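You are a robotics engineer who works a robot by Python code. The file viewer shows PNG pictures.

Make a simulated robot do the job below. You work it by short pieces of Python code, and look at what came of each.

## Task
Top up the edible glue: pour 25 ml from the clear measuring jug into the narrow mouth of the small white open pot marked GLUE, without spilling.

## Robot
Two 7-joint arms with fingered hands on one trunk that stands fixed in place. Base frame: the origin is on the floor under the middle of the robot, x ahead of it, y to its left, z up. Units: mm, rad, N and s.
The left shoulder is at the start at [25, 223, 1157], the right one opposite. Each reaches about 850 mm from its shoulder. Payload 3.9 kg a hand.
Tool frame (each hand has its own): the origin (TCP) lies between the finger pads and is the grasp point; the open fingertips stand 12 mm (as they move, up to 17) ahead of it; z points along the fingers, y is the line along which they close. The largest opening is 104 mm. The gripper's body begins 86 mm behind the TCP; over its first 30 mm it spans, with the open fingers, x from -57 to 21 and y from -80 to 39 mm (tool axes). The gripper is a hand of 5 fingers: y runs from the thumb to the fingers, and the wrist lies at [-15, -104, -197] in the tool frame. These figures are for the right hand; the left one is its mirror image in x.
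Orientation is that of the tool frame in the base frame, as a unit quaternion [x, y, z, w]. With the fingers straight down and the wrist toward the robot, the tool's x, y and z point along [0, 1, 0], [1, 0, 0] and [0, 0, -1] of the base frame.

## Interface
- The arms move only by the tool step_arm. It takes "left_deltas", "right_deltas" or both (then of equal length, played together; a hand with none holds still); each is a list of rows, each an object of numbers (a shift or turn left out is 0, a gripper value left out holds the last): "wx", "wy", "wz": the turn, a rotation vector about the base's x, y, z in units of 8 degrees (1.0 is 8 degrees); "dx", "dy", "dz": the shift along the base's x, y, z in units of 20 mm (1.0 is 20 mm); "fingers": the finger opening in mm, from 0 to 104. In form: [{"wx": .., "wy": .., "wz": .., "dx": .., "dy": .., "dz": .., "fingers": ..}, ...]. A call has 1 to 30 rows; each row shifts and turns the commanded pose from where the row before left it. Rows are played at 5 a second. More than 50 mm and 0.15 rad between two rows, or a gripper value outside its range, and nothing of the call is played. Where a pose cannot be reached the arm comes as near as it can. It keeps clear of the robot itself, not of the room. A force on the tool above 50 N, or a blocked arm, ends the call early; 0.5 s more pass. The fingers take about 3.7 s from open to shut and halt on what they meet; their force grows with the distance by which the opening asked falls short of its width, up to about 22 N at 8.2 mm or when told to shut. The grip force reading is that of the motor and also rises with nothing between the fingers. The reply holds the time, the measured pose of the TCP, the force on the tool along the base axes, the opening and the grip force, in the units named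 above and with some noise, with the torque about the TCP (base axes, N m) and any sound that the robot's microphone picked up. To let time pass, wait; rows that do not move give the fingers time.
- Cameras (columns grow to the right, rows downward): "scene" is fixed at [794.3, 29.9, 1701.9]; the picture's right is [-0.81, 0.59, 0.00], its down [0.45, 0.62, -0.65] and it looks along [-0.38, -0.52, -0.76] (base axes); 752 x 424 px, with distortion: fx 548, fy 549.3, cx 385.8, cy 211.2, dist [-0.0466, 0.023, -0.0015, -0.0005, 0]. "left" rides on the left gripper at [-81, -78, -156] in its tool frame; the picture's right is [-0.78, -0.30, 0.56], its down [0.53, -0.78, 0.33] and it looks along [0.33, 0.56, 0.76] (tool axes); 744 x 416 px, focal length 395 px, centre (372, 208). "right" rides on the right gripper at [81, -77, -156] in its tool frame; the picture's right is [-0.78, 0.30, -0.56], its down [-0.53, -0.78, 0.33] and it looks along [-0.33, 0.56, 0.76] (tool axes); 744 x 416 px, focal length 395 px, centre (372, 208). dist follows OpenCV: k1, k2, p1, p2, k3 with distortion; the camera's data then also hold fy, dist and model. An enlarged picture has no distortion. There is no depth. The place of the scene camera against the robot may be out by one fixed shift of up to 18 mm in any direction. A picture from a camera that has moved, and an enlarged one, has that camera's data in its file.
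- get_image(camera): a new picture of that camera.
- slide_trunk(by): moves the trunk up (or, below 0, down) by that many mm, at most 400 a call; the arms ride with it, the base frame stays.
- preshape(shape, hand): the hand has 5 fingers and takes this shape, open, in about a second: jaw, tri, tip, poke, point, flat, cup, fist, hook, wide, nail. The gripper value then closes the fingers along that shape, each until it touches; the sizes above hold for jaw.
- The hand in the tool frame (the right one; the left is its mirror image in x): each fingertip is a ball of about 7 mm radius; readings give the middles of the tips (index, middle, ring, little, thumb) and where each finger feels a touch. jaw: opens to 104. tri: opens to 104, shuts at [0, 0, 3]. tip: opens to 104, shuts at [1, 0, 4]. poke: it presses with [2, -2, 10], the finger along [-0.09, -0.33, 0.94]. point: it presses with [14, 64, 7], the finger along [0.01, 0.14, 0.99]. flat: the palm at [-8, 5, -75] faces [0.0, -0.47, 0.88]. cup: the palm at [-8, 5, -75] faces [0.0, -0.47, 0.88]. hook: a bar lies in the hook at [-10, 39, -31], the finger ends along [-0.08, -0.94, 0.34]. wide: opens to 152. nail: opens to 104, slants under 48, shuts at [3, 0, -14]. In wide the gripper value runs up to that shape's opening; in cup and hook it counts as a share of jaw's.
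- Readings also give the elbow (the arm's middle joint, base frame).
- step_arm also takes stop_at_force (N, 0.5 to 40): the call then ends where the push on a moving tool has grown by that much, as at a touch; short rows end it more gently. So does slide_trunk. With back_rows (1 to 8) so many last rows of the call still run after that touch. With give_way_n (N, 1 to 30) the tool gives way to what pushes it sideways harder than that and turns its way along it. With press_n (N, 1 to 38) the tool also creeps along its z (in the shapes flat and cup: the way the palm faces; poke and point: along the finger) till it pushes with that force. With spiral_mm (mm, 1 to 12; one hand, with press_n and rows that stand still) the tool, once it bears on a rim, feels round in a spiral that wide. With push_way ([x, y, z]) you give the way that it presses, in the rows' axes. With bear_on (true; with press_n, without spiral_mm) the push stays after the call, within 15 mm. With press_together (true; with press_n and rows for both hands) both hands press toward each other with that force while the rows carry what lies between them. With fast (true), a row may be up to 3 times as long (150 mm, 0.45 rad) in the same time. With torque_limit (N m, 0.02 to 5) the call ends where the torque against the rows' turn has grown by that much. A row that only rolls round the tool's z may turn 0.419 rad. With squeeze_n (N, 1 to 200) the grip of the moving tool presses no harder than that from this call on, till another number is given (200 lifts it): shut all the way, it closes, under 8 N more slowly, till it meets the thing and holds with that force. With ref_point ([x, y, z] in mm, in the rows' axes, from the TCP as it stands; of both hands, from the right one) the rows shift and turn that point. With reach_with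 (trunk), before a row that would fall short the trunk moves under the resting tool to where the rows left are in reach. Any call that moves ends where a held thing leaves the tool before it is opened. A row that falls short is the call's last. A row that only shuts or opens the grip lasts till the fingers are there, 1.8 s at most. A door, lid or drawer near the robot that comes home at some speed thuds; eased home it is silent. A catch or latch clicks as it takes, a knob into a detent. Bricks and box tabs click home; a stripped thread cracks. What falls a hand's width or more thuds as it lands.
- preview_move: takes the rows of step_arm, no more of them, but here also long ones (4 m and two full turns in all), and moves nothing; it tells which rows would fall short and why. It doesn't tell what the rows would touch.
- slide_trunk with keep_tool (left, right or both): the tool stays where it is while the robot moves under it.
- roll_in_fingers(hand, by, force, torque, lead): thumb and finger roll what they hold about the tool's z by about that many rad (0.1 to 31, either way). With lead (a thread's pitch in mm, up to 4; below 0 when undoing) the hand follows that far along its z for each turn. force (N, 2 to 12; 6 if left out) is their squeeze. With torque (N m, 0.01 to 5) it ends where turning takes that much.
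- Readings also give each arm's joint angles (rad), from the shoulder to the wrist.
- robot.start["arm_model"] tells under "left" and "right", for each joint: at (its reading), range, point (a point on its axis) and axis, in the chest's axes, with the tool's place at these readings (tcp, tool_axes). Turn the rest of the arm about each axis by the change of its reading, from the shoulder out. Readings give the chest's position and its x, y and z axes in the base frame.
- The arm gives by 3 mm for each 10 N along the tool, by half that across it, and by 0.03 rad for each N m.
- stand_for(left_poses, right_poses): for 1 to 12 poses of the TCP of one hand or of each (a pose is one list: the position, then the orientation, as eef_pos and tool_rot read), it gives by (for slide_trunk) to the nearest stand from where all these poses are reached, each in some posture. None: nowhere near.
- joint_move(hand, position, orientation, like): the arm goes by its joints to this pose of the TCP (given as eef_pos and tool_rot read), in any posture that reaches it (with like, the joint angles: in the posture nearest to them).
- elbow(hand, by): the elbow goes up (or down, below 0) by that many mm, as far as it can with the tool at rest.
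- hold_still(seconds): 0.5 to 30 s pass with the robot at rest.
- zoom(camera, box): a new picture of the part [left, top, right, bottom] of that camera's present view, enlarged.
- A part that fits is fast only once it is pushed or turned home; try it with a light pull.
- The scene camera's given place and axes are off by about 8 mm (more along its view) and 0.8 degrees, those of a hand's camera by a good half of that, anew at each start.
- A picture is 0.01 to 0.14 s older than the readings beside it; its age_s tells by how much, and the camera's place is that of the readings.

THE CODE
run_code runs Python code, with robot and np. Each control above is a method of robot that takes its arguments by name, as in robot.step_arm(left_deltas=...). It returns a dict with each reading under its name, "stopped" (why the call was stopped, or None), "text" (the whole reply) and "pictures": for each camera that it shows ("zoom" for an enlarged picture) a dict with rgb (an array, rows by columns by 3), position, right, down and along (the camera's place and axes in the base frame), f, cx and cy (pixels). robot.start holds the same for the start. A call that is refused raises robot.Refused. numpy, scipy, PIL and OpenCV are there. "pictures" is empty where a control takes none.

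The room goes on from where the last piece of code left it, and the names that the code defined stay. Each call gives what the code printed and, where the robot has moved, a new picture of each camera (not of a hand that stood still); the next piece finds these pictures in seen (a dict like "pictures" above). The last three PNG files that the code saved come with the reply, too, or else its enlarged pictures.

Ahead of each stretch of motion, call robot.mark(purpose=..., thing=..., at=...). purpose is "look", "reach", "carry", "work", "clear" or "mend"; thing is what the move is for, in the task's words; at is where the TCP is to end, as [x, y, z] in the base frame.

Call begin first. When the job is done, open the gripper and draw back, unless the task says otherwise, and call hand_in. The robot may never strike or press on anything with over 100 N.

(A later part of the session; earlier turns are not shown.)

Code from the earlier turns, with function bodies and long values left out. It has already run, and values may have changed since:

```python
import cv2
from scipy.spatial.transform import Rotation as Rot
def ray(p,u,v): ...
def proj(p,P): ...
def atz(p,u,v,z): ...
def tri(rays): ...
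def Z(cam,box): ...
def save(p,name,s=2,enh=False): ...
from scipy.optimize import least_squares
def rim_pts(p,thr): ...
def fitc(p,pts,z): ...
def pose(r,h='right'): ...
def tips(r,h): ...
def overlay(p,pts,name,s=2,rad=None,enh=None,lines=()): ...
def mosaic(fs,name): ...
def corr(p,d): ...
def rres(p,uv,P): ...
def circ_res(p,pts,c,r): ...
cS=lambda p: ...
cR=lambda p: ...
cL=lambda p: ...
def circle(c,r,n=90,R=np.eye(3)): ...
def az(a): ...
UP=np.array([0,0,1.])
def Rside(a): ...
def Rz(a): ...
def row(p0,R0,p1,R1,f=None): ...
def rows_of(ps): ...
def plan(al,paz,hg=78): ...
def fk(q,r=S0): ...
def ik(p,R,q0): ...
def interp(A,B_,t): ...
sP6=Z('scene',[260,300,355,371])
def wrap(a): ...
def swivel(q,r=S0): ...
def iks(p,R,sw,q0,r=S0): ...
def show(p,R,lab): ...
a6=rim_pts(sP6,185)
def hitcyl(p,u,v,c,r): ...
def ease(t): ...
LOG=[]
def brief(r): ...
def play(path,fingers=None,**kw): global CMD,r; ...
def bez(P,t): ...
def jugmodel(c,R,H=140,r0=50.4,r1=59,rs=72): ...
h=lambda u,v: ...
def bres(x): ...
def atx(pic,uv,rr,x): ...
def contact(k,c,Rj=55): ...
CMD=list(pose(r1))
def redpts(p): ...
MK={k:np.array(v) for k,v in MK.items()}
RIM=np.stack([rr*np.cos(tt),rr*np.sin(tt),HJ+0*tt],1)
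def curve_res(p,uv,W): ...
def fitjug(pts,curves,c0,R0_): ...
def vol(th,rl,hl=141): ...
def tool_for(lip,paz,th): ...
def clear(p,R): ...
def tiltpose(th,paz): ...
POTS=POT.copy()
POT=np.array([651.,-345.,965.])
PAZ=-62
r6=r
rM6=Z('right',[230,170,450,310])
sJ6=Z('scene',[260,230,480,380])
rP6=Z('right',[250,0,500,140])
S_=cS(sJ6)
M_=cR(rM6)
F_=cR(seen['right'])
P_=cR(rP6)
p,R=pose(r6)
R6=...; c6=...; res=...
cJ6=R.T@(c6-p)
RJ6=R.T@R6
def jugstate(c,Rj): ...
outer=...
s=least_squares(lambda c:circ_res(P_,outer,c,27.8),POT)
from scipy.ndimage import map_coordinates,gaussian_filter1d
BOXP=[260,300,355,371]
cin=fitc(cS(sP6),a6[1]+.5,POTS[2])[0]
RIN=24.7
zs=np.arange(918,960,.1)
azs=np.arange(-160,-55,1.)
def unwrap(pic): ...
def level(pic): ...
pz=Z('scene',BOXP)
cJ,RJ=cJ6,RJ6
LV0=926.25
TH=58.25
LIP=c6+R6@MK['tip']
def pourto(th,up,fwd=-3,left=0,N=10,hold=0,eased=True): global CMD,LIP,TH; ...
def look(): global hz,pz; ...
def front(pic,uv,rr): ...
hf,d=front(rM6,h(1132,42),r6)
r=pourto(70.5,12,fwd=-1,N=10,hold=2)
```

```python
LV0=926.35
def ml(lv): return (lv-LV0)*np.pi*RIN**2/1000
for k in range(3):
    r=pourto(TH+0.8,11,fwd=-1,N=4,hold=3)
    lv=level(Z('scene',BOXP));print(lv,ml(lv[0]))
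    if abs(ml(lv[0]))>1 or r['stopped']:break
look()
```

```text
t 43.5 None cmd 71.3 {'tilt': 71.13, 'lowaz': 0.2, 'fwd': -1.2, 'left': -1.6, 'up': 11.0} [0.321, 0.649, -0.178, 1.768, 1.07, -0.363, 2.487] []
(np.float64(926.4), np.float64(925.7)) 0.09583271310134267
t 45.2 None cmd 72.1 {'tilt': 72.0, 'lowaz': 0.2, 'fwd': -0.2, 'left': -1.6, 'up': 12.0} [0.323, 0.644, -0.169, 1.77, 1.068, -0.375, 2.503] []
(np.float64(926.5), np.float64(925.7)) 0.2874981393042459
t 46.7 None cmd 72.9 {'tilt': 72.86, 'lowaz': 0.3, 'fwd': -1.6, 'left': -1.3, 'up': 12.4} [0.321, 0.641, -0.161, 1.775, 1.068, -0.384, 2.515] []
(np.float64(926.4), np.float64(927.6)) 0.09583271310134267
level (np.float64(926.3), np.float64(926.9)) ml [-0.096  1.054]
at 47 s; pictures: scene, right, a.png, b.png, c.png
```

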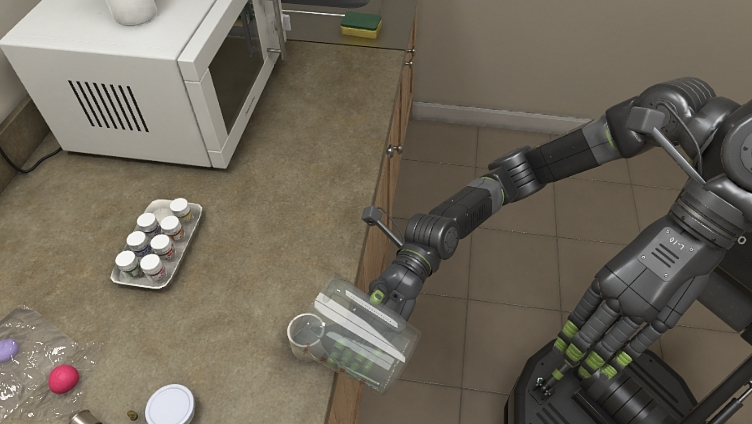

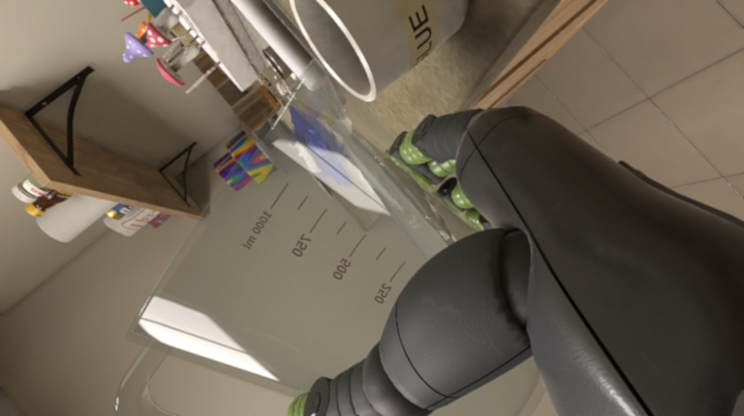

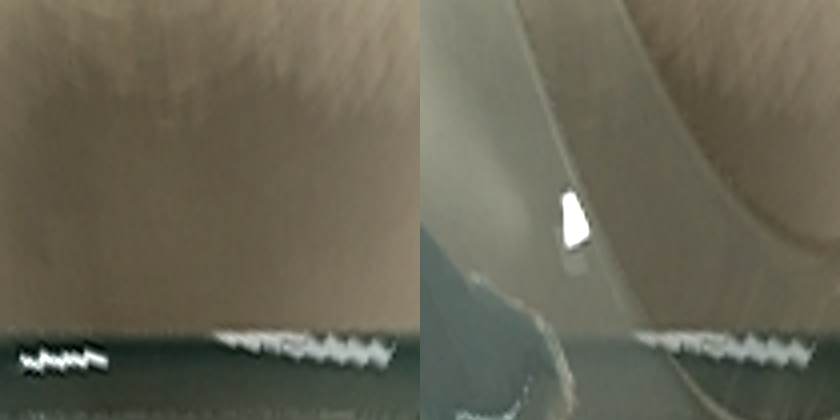

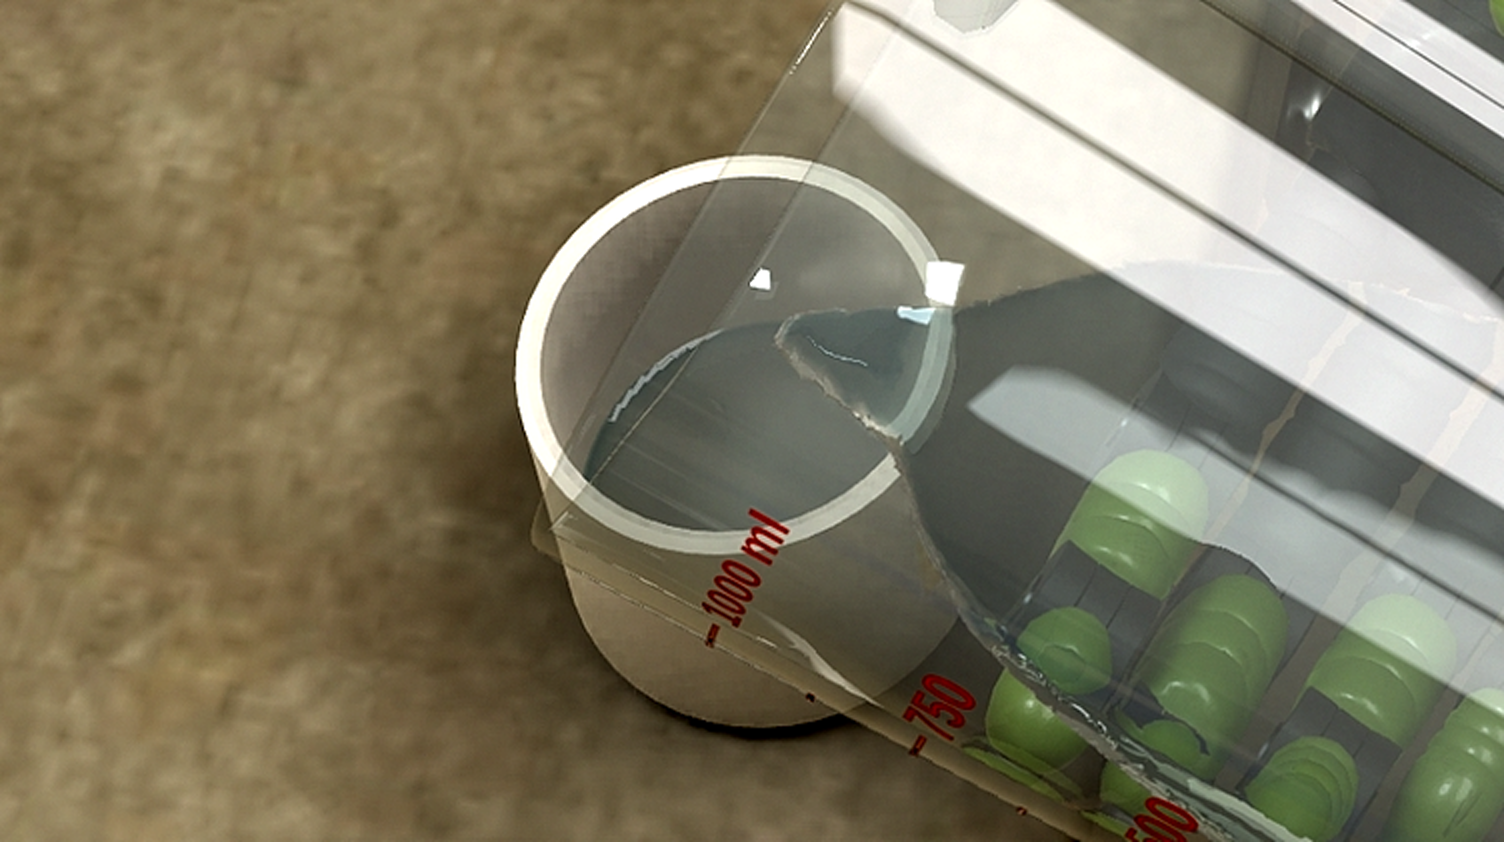

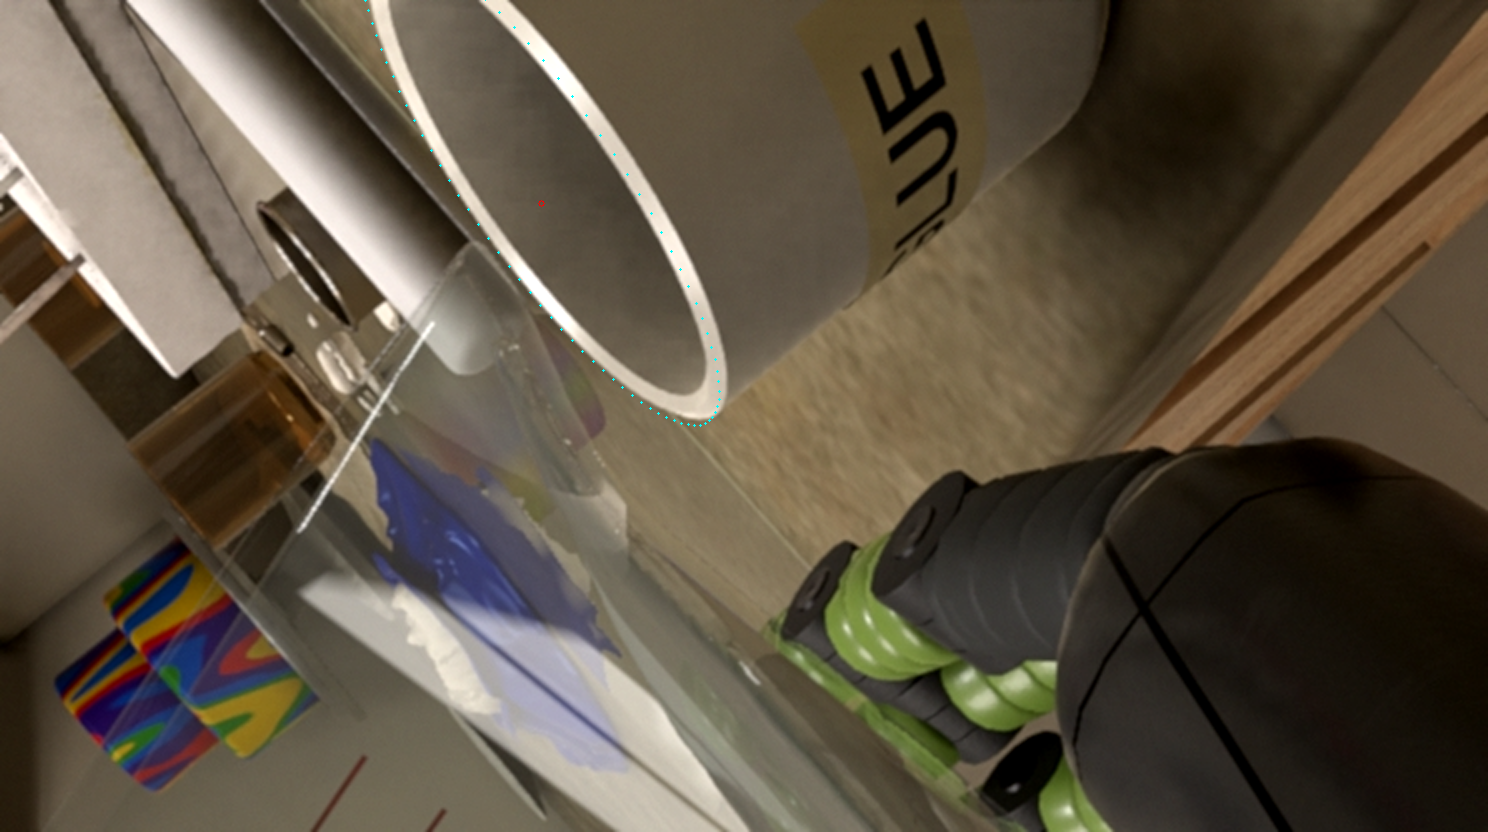

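```python
def marks(pic):
    im=pic['rgb'].astype(float);m=((im[...,0]/(im[...,1]+1))>1.27).astype(np.uint8)
    n,lab,st,cen=cv2.connectedComponentsWithStats(m);out=[]
    for i in range(1,n):
        yy,xx=np.nonzero(lab==i)
        if len(xx)<40: continue
        Q=np.stack([xx,yy],1)+.5;c=Q.mean(0);u,s,vt=np.linalg.svd(Q-c,full_matrices=False)
        if s[0]/max(s[1],1e-6)>12:
            d=vt[0]*np.sign(vt[0][1]);t=(Q-c)@d;out.append((c+d*t.min(),c+d*t.max()))
    return out
def track(rr,extra=(),curves=()):
    M=cR(Z('right',[230,170,450,310]));segs=marks(M);p,R=pose(rr);pts=list(extra)
    for k in ('1000','500','250'):
        e=proj(M,p+np.array([cJ+RJ@MK[k+'a'],cJ+RJ@MK[k+'b']])@R.T)
        d=[np.linalg.norm(np.array(s)-e) for s in segs]
        if d and min(d)<45: s=segs[int(np.argmin(d))];pts+=[(M,s[0],k+'a'),(M,s[1],k+'b')]
    c,Rj,res=fitjug(pts,curves,p+R@cJ,R@RJ);print(len(pts),res.round(1));return c,Rj
S_=cS(pz)
c7,R7=track(r,[(cR(hz),h(472,240),'tip'),(S_,h(716,626),'1000b')],[(S_,np.array([(830,8),(735,150),(660,285),(590,410),(532,528),(775,228),(700,335),(625,435)])/2,RIM)])
print(jugstate(c7,R7));p,R=pose(r);print(np.degrees(Rot.from_matrix(R.T@R7@RJ.T).as_rotvec()),R.T@(c7+R7@[0,0,73]-p),r['right_touch'])
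azs=np.arange(-108,-55,.5)
LV0=level(sP6)[0];print(level(sP6),level(pz))
for k in range(3):
    r=pourto(TH+0.7,11,fwd=-1,N=4,hold=3)
    lv=level(Z('scene',BOXP));print(lv,ml(lv[0]))
    if abs(ml(lv[0]))>1 or r['stopped']:break
look()
```

```text
8 [ 0.1  0.5 -0.1 -0.3 -0.1 -0.3 -0.  -0.3  0.  -0.3 -0.2  0.   0.   0.  -0.1  0.3  0.1  0.5  0.1  0.1  0.1  0.7  0.3  0.3  0.  -0.  -0.   0.  -0.   0. ]
{'tilt': np.float64(72.9), 'lowaz': np.float64(-2.1), 'fwd': np.float64(1.1), 'left': np.float64(1.7), 'up': np.float64(8.1)}
[ 2.525 -0.267  0.415] [0.249 3.059 4.618] [[8.1, 56.0, -21.5], [-10.4, 55.3, 1.1], [-26.8, 53.9, -1.7], [-42.8, 46.9, -22.9], [2.7, -53.0, -4.1]]
(np.float64(926.4), np.float64(925.2)) (np.float64(926.6), np.float64(926.7))
t 52.9 None cmd 73.6 {'tilt': 73.78, 'lowaz': 0.1, 'fwd': -1.6, 'left': 0.4, 'up': 10.3} [0.326, 0.634, -0.157, 1.773, 1.068, -0.394, 2.527] []
(np.float64(929.5), np.float64(928.0)) 5.941628212288693
level (np.float64(929.6), np.float64(929.7)) ml [6.133 6.325]
at 53 s; pictures: scene, a.png, b.png, c.png
```

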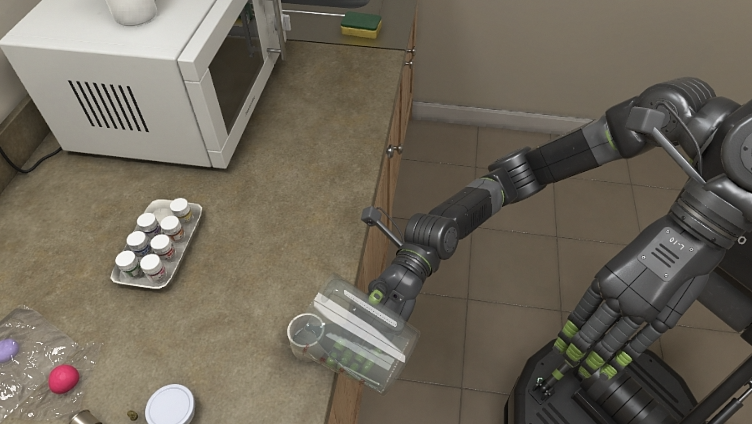

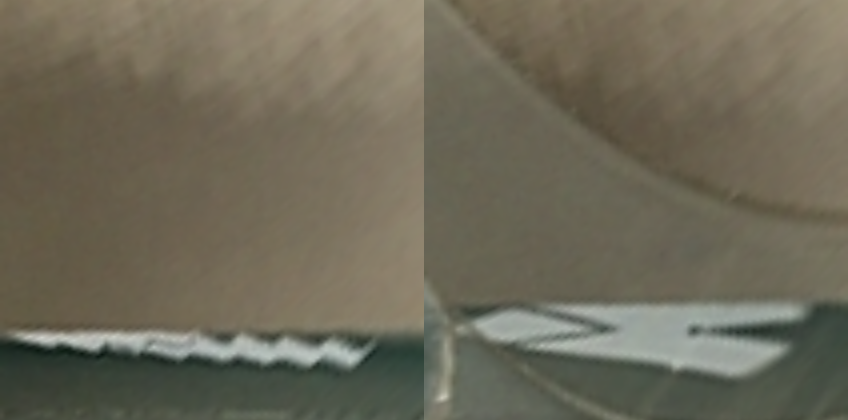

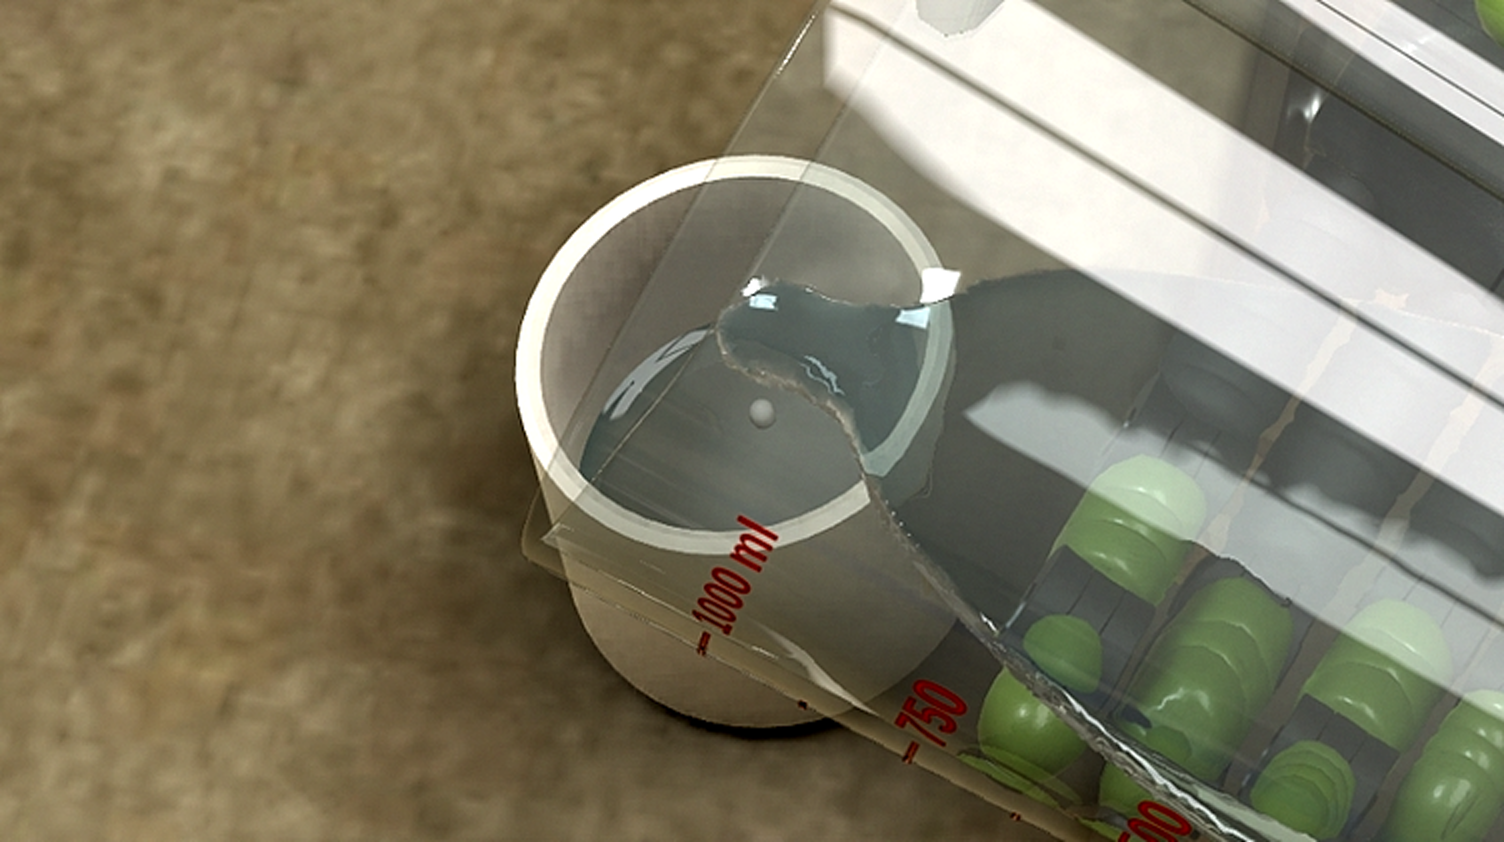

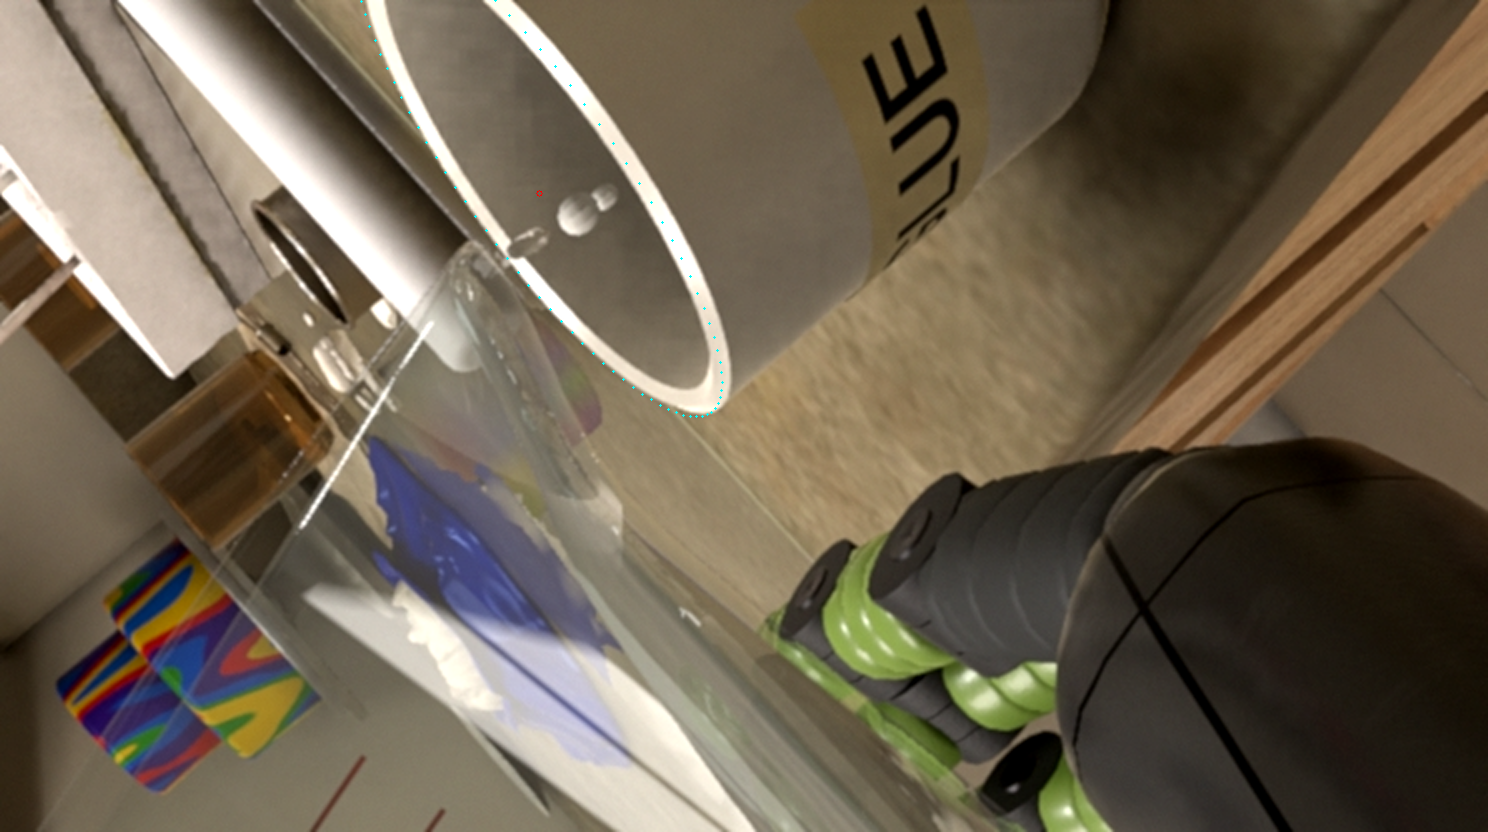

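```python
v=ml(level(Z('scene',BOXP))[0]);print('now',v)
for k in range(3):
    if v>16.5:break
    r=pourto(TH+min(0.45,(20-v)/18),12,fwd=-1,N=4,hold=5)
    lv=level(Z('scene',BOXP));v=ml(lv[0]);print(lv,v)
    if r['stopped']:break
look()
```

```text
now 10.34993301495438
t 59.1 None cmd 74.05 {'tilt': 74.21, 'lowaz': 0.5, 'fwd': -1.2, 'left': -1.0, 'up': 11.9} [0.326, 0.634, -0.148, 1.778, 1.061, -0.41, 2.541] []
(np.float64(933.0), np.float64(933.7)) 12.649918129388782
t 61.2 None cmd 74.46 {'tilt': 74.47, 'lowaz': 0.2, 'fwd': -1.5, 'left': -0.8, 'up': 12.5} [0.326, 0.632, -0.148, 1.777, 1.068, -0.403, 2.538] []
(np.float64(934.2), np.float64(932.7)) 14.949903243823185
t 63.1 None cmd 74.74 {'tilt': 74.91, 'lowaz': 0.6, 'fwd': 0.3, 'left': -1.5, 'up': 11.3} [0.328, 0.632, -0.145, 1.778, 1.066, -0.415, 2.548] []
(np.float64(935.0), np.float64(936.0)) 16.483226653445975
level (np.float64(935.2), np.float64(935.2)) ml [16.867 16.867]
at 63 s; pictures: scene, a.png, b.png, c.png
```

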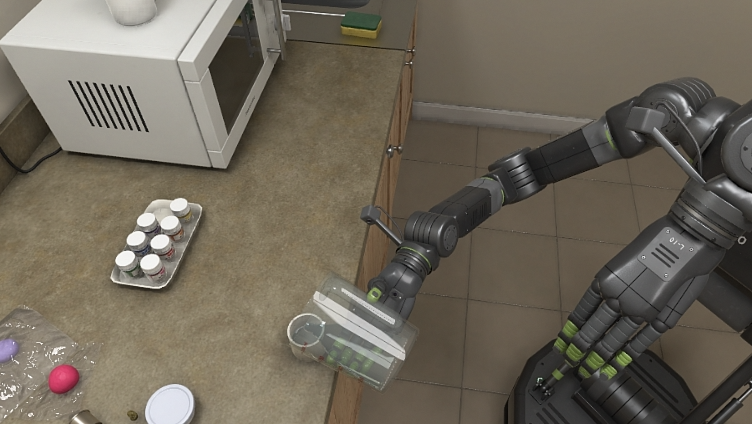

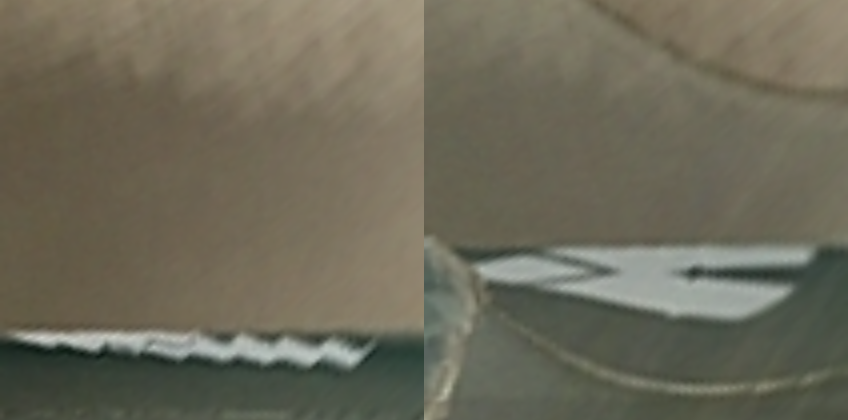

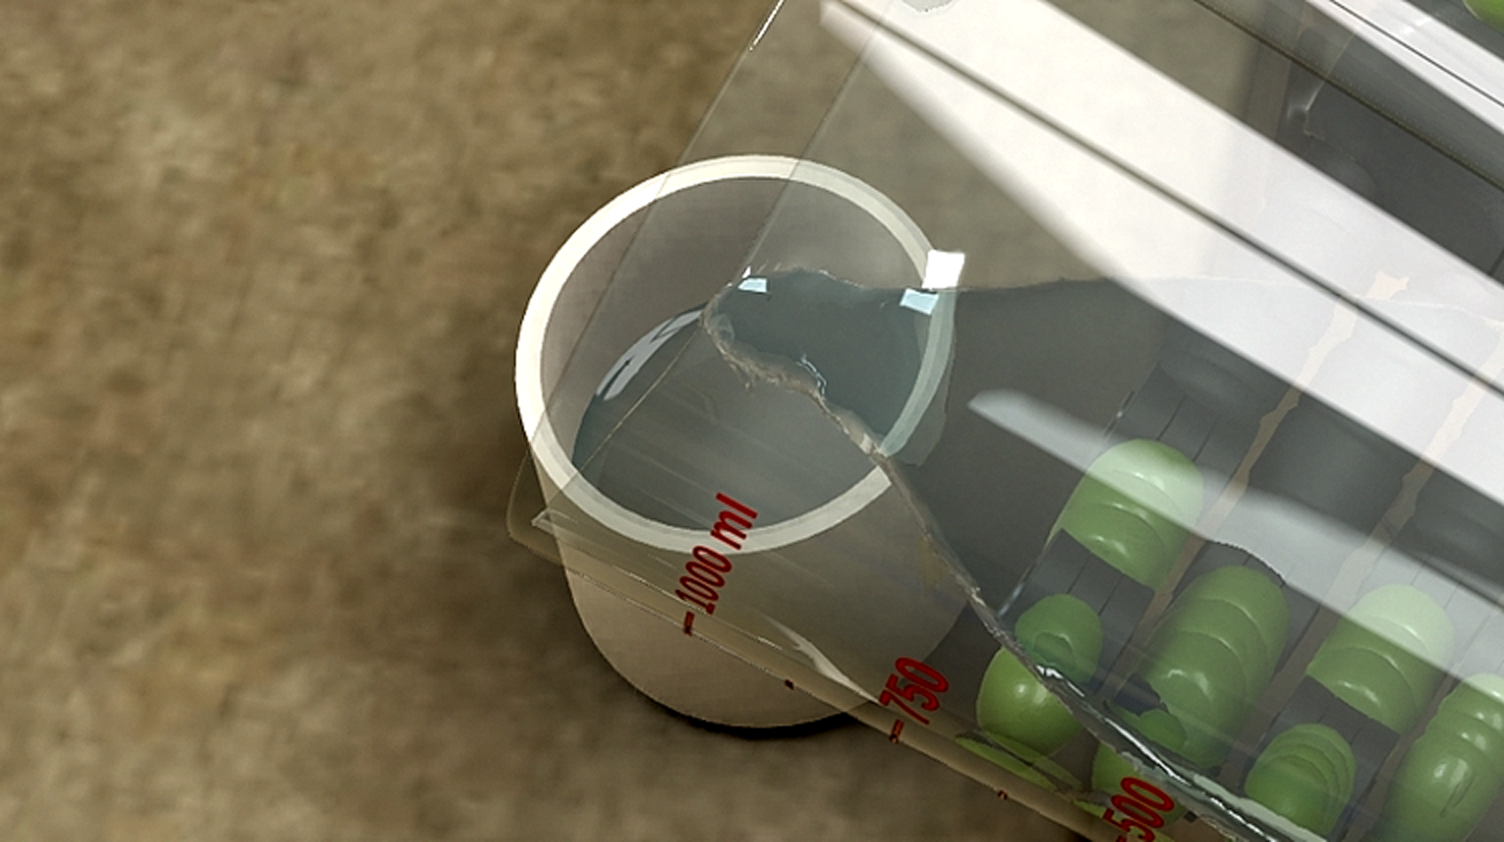

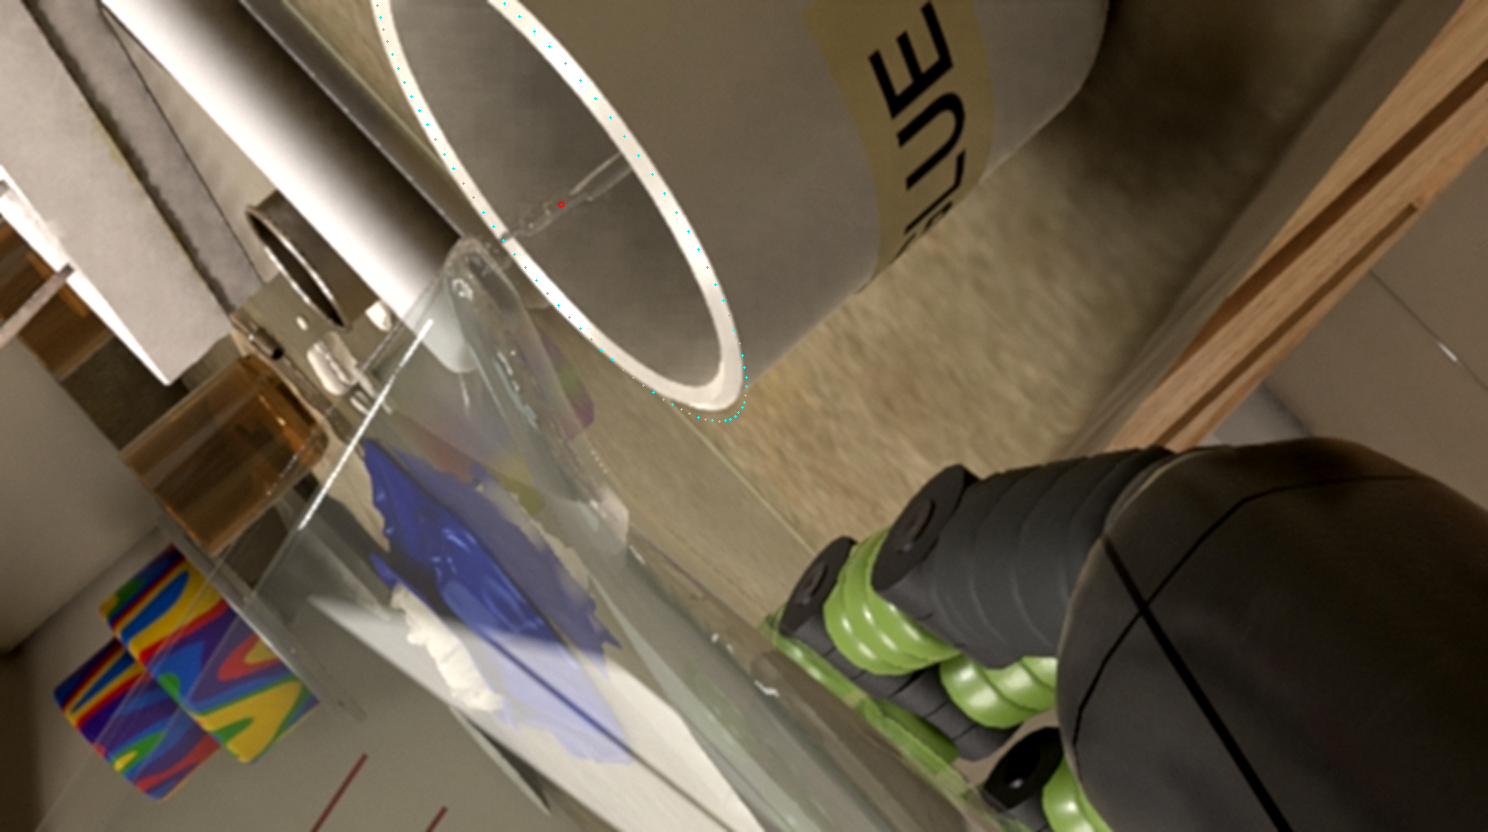

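```python
v=ml(level(Z('scene',BOXP))[0]);print('now',v)
for k in range(9):
    if v>24.0 or v<16:break
    r=pourto(TH+(0.2 if v<22.5 else 0.06),12,fwd=-1.5,N=3 if v<23 else 2,hold=2 if v<22.5 else 0,eased=False)
    lv=level(Z('scene',BOXP));v=ml(lv[0]);print(lv,v)
    if r['stopped']:break
r=pourto(68,15,fwd=-2,N=7,hold=2)
look()
```

```text
now 20.124869751300267
t 67.8 None cmd 74.94 {'tilt': 74.91, 'lowaz': 0.6, 'fwd': -0.5, 'left': -1.2, 'up': 13.3} [0.326, 0.635, -0.15, 1.782, 1.058, -0.41, 2.562] []
(np.float64(935.6), np.float64(934.2)) 17.633219210663178
t 68.9 None cmd 75.14 {'tilt': 74.91, 'lowaz': 0.6, 'fwd': -0.2, 'left': -1.2, 'up': 13.3} [0.328, 0.637, -0.15, 1.782, 1.058, -0.41, 2.562] []
(np.float64(935.5), np.float64(934.0)) 17.44155378446027
t 70.0 None cmd 75.34 {'tilt': 75.64, 'lowaz': 0.2, 'fwd': -1.5, 'left': -1.7, 'up': 12.6} [0.328, 0.634, -0.147, 1.78, 1.063, -0.414, 2.567] []
(np.float64(935.4), np.float64(933.9)) 17.24988835825737
t 71.1 None cmd 75.54 {'tilt': 75.64, 'lowaz': 0.2, 'fwd': -1.1, 'left': -0.8, 'up': 13.1} [0.328, 0.632, -0.147, 1.782, 1.058, -0.414, 2.569] []
(np.float64(935.4), np.float64(934.0)) 17.24988835825737
t 72.2 None cmd 75.74 {'tilt': 75.64, 'lowaz': 0.2, 'fwd': -1.1, 'left': -0.8, 'up': 13.1} [0.328, 0.632, -0.147, 1.782, 1.058, -0.414, 2.569] []
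(np.float64(935.4), np.float64(934.0)) 17.24988835825737
t 73.3 None cmd 75.94 {'tilt': 76.04, 'lowaz': 0.6, 'fwd': -1.2, 'left': -2.5, 'up': 12.5} [0.326, 0.628, -0.14, 1.789, 1.049, -0.429, 2.585] []
(np.float64(935.4), np.float64(934.0)) 17.24988835825737
t 74.4 None cmd 76.14 {'tilt': 76.34, 'lowaz': 0.2, 'fwd': -2.1, 'left': -1.2, 'up': 12.8} [0.326, 0.627, -0.14, 1.787, 1.054, -0.422, 2.581] []
(np.float64(935.4), np.float64(934.0)) 17.24988835825737
t 75.5 None cmd 76.34 {'tilt': 76.34, 'lowaz': 0.2, 'fwd': -2.1, 'left': -1.2, 'up': 12.7} [0.326, 0.627, -0.14, 1.787, 1.054, -0.422, 2.581] []
(np.float64(935.3), np.float64(934.0)) 17.058222932054466
t 76.6 None cmd 76.54 {'tilt': 76.82, 'lowaz': 0.5, 'fwd': -2.5, 'left': -0.9, 'up': 12.8} [0.33, 0.623, -0.136, 1.785, 1.051, -0.435, 2.59] []
(np.float64(935.4), np.float64(934.0)) 17.24988835825737
t 78.5 None cmd 68 {'tilt': 68.43, 'lowaz': 0.3, 'fwd': -2.4, 'left': -1.7, 'up': 13.5} [0.319, 0.658, -0.188, 1.772, 1.056, -0.349, 2.461] []
level (np.float64(937.0), np.float64(937.2)) ml [20.317 20.7  ]
at 79 s; pictures: scene, right, a.png, b.png, c.png
```

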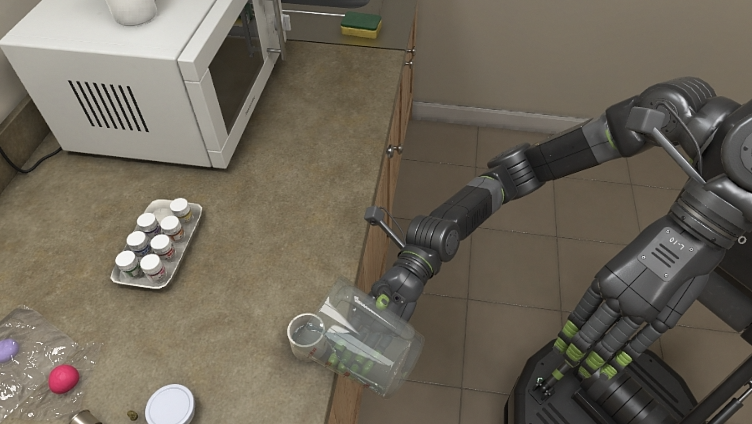

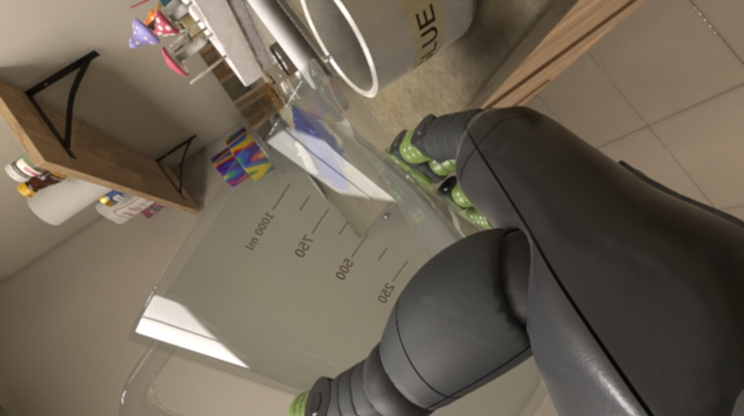

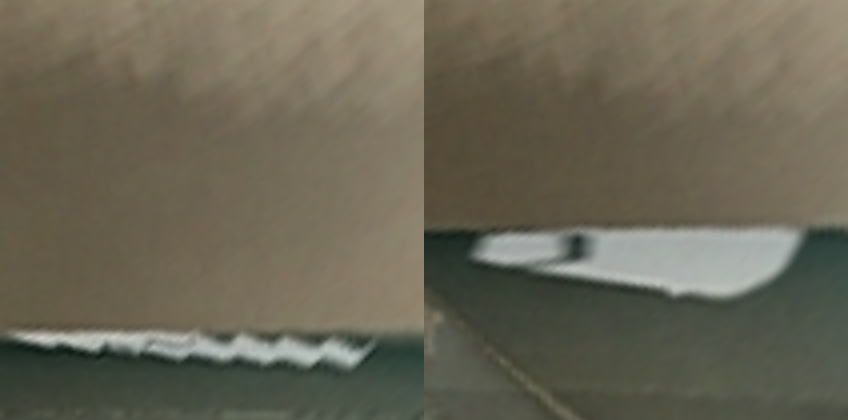

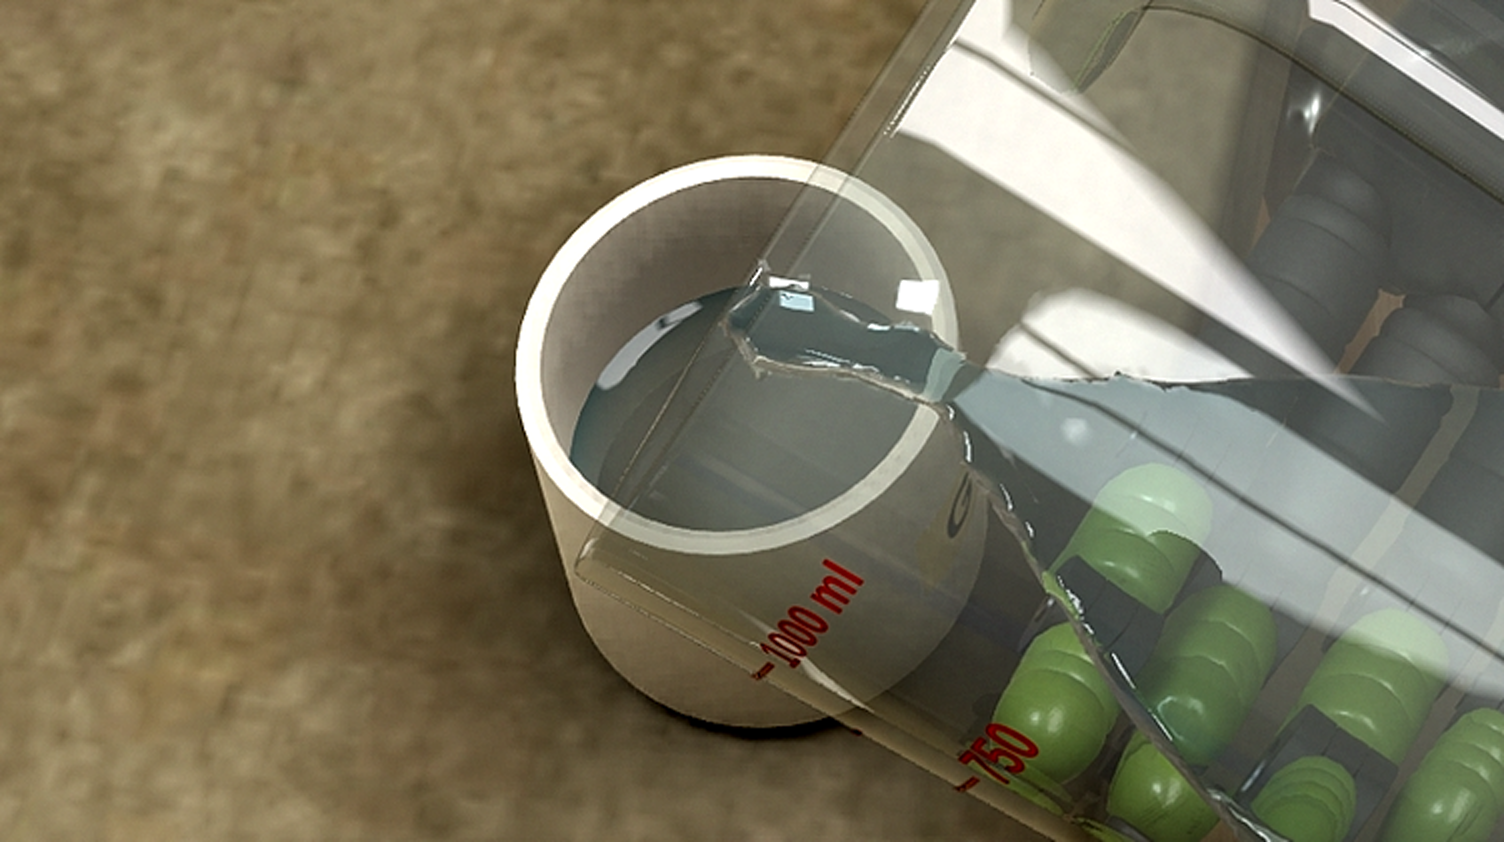

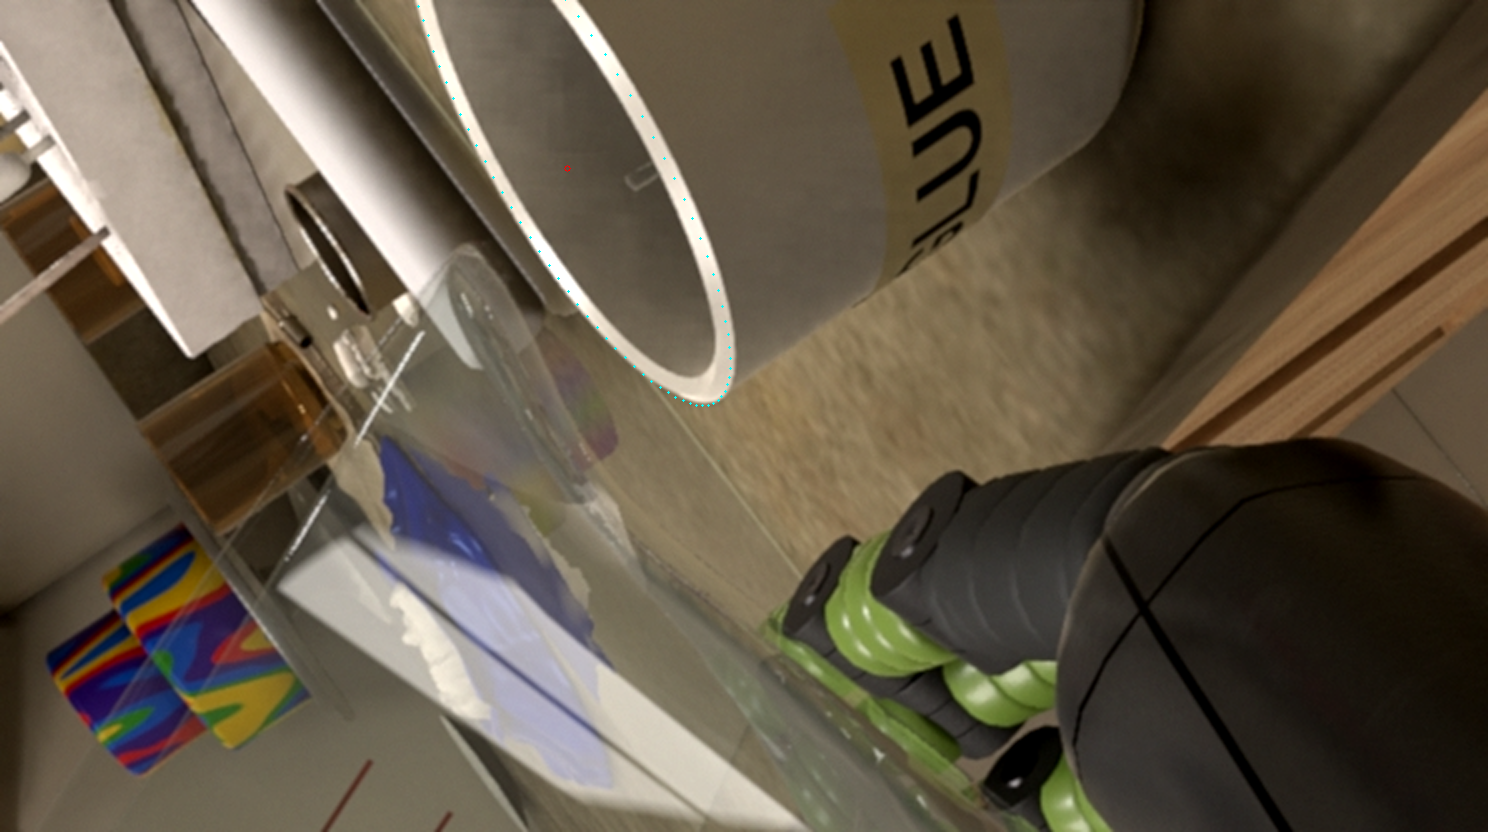

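```python
pzA=pz
look()
print([ (x['time_s'],[l for l in x['text'].split('\n') if not l.startswith(('left_','right_','right joints','chest','trunk','time'))]) for x in LOG[-16:]])
sJ8=Z('scene',[250,270,460,400]);save(sJ8,'c.png',2,(30,190))
```

```text
level (np.float64(937.3), np.float64(937.4)) ml [20.892 21.083]
[(45.2, []), (46.7, []), (52.9, []), (59.1, []), (61.2, []), (63.1, []), (67.8, []), (68.9, []), (70.0, []), (71.1, []), (72.2, []), (73.3, []), (74.4, []), (75.5, []), (76.6, []), (78.5, [])]
at 81 s; pictures: a.png, b.png, c.png
```

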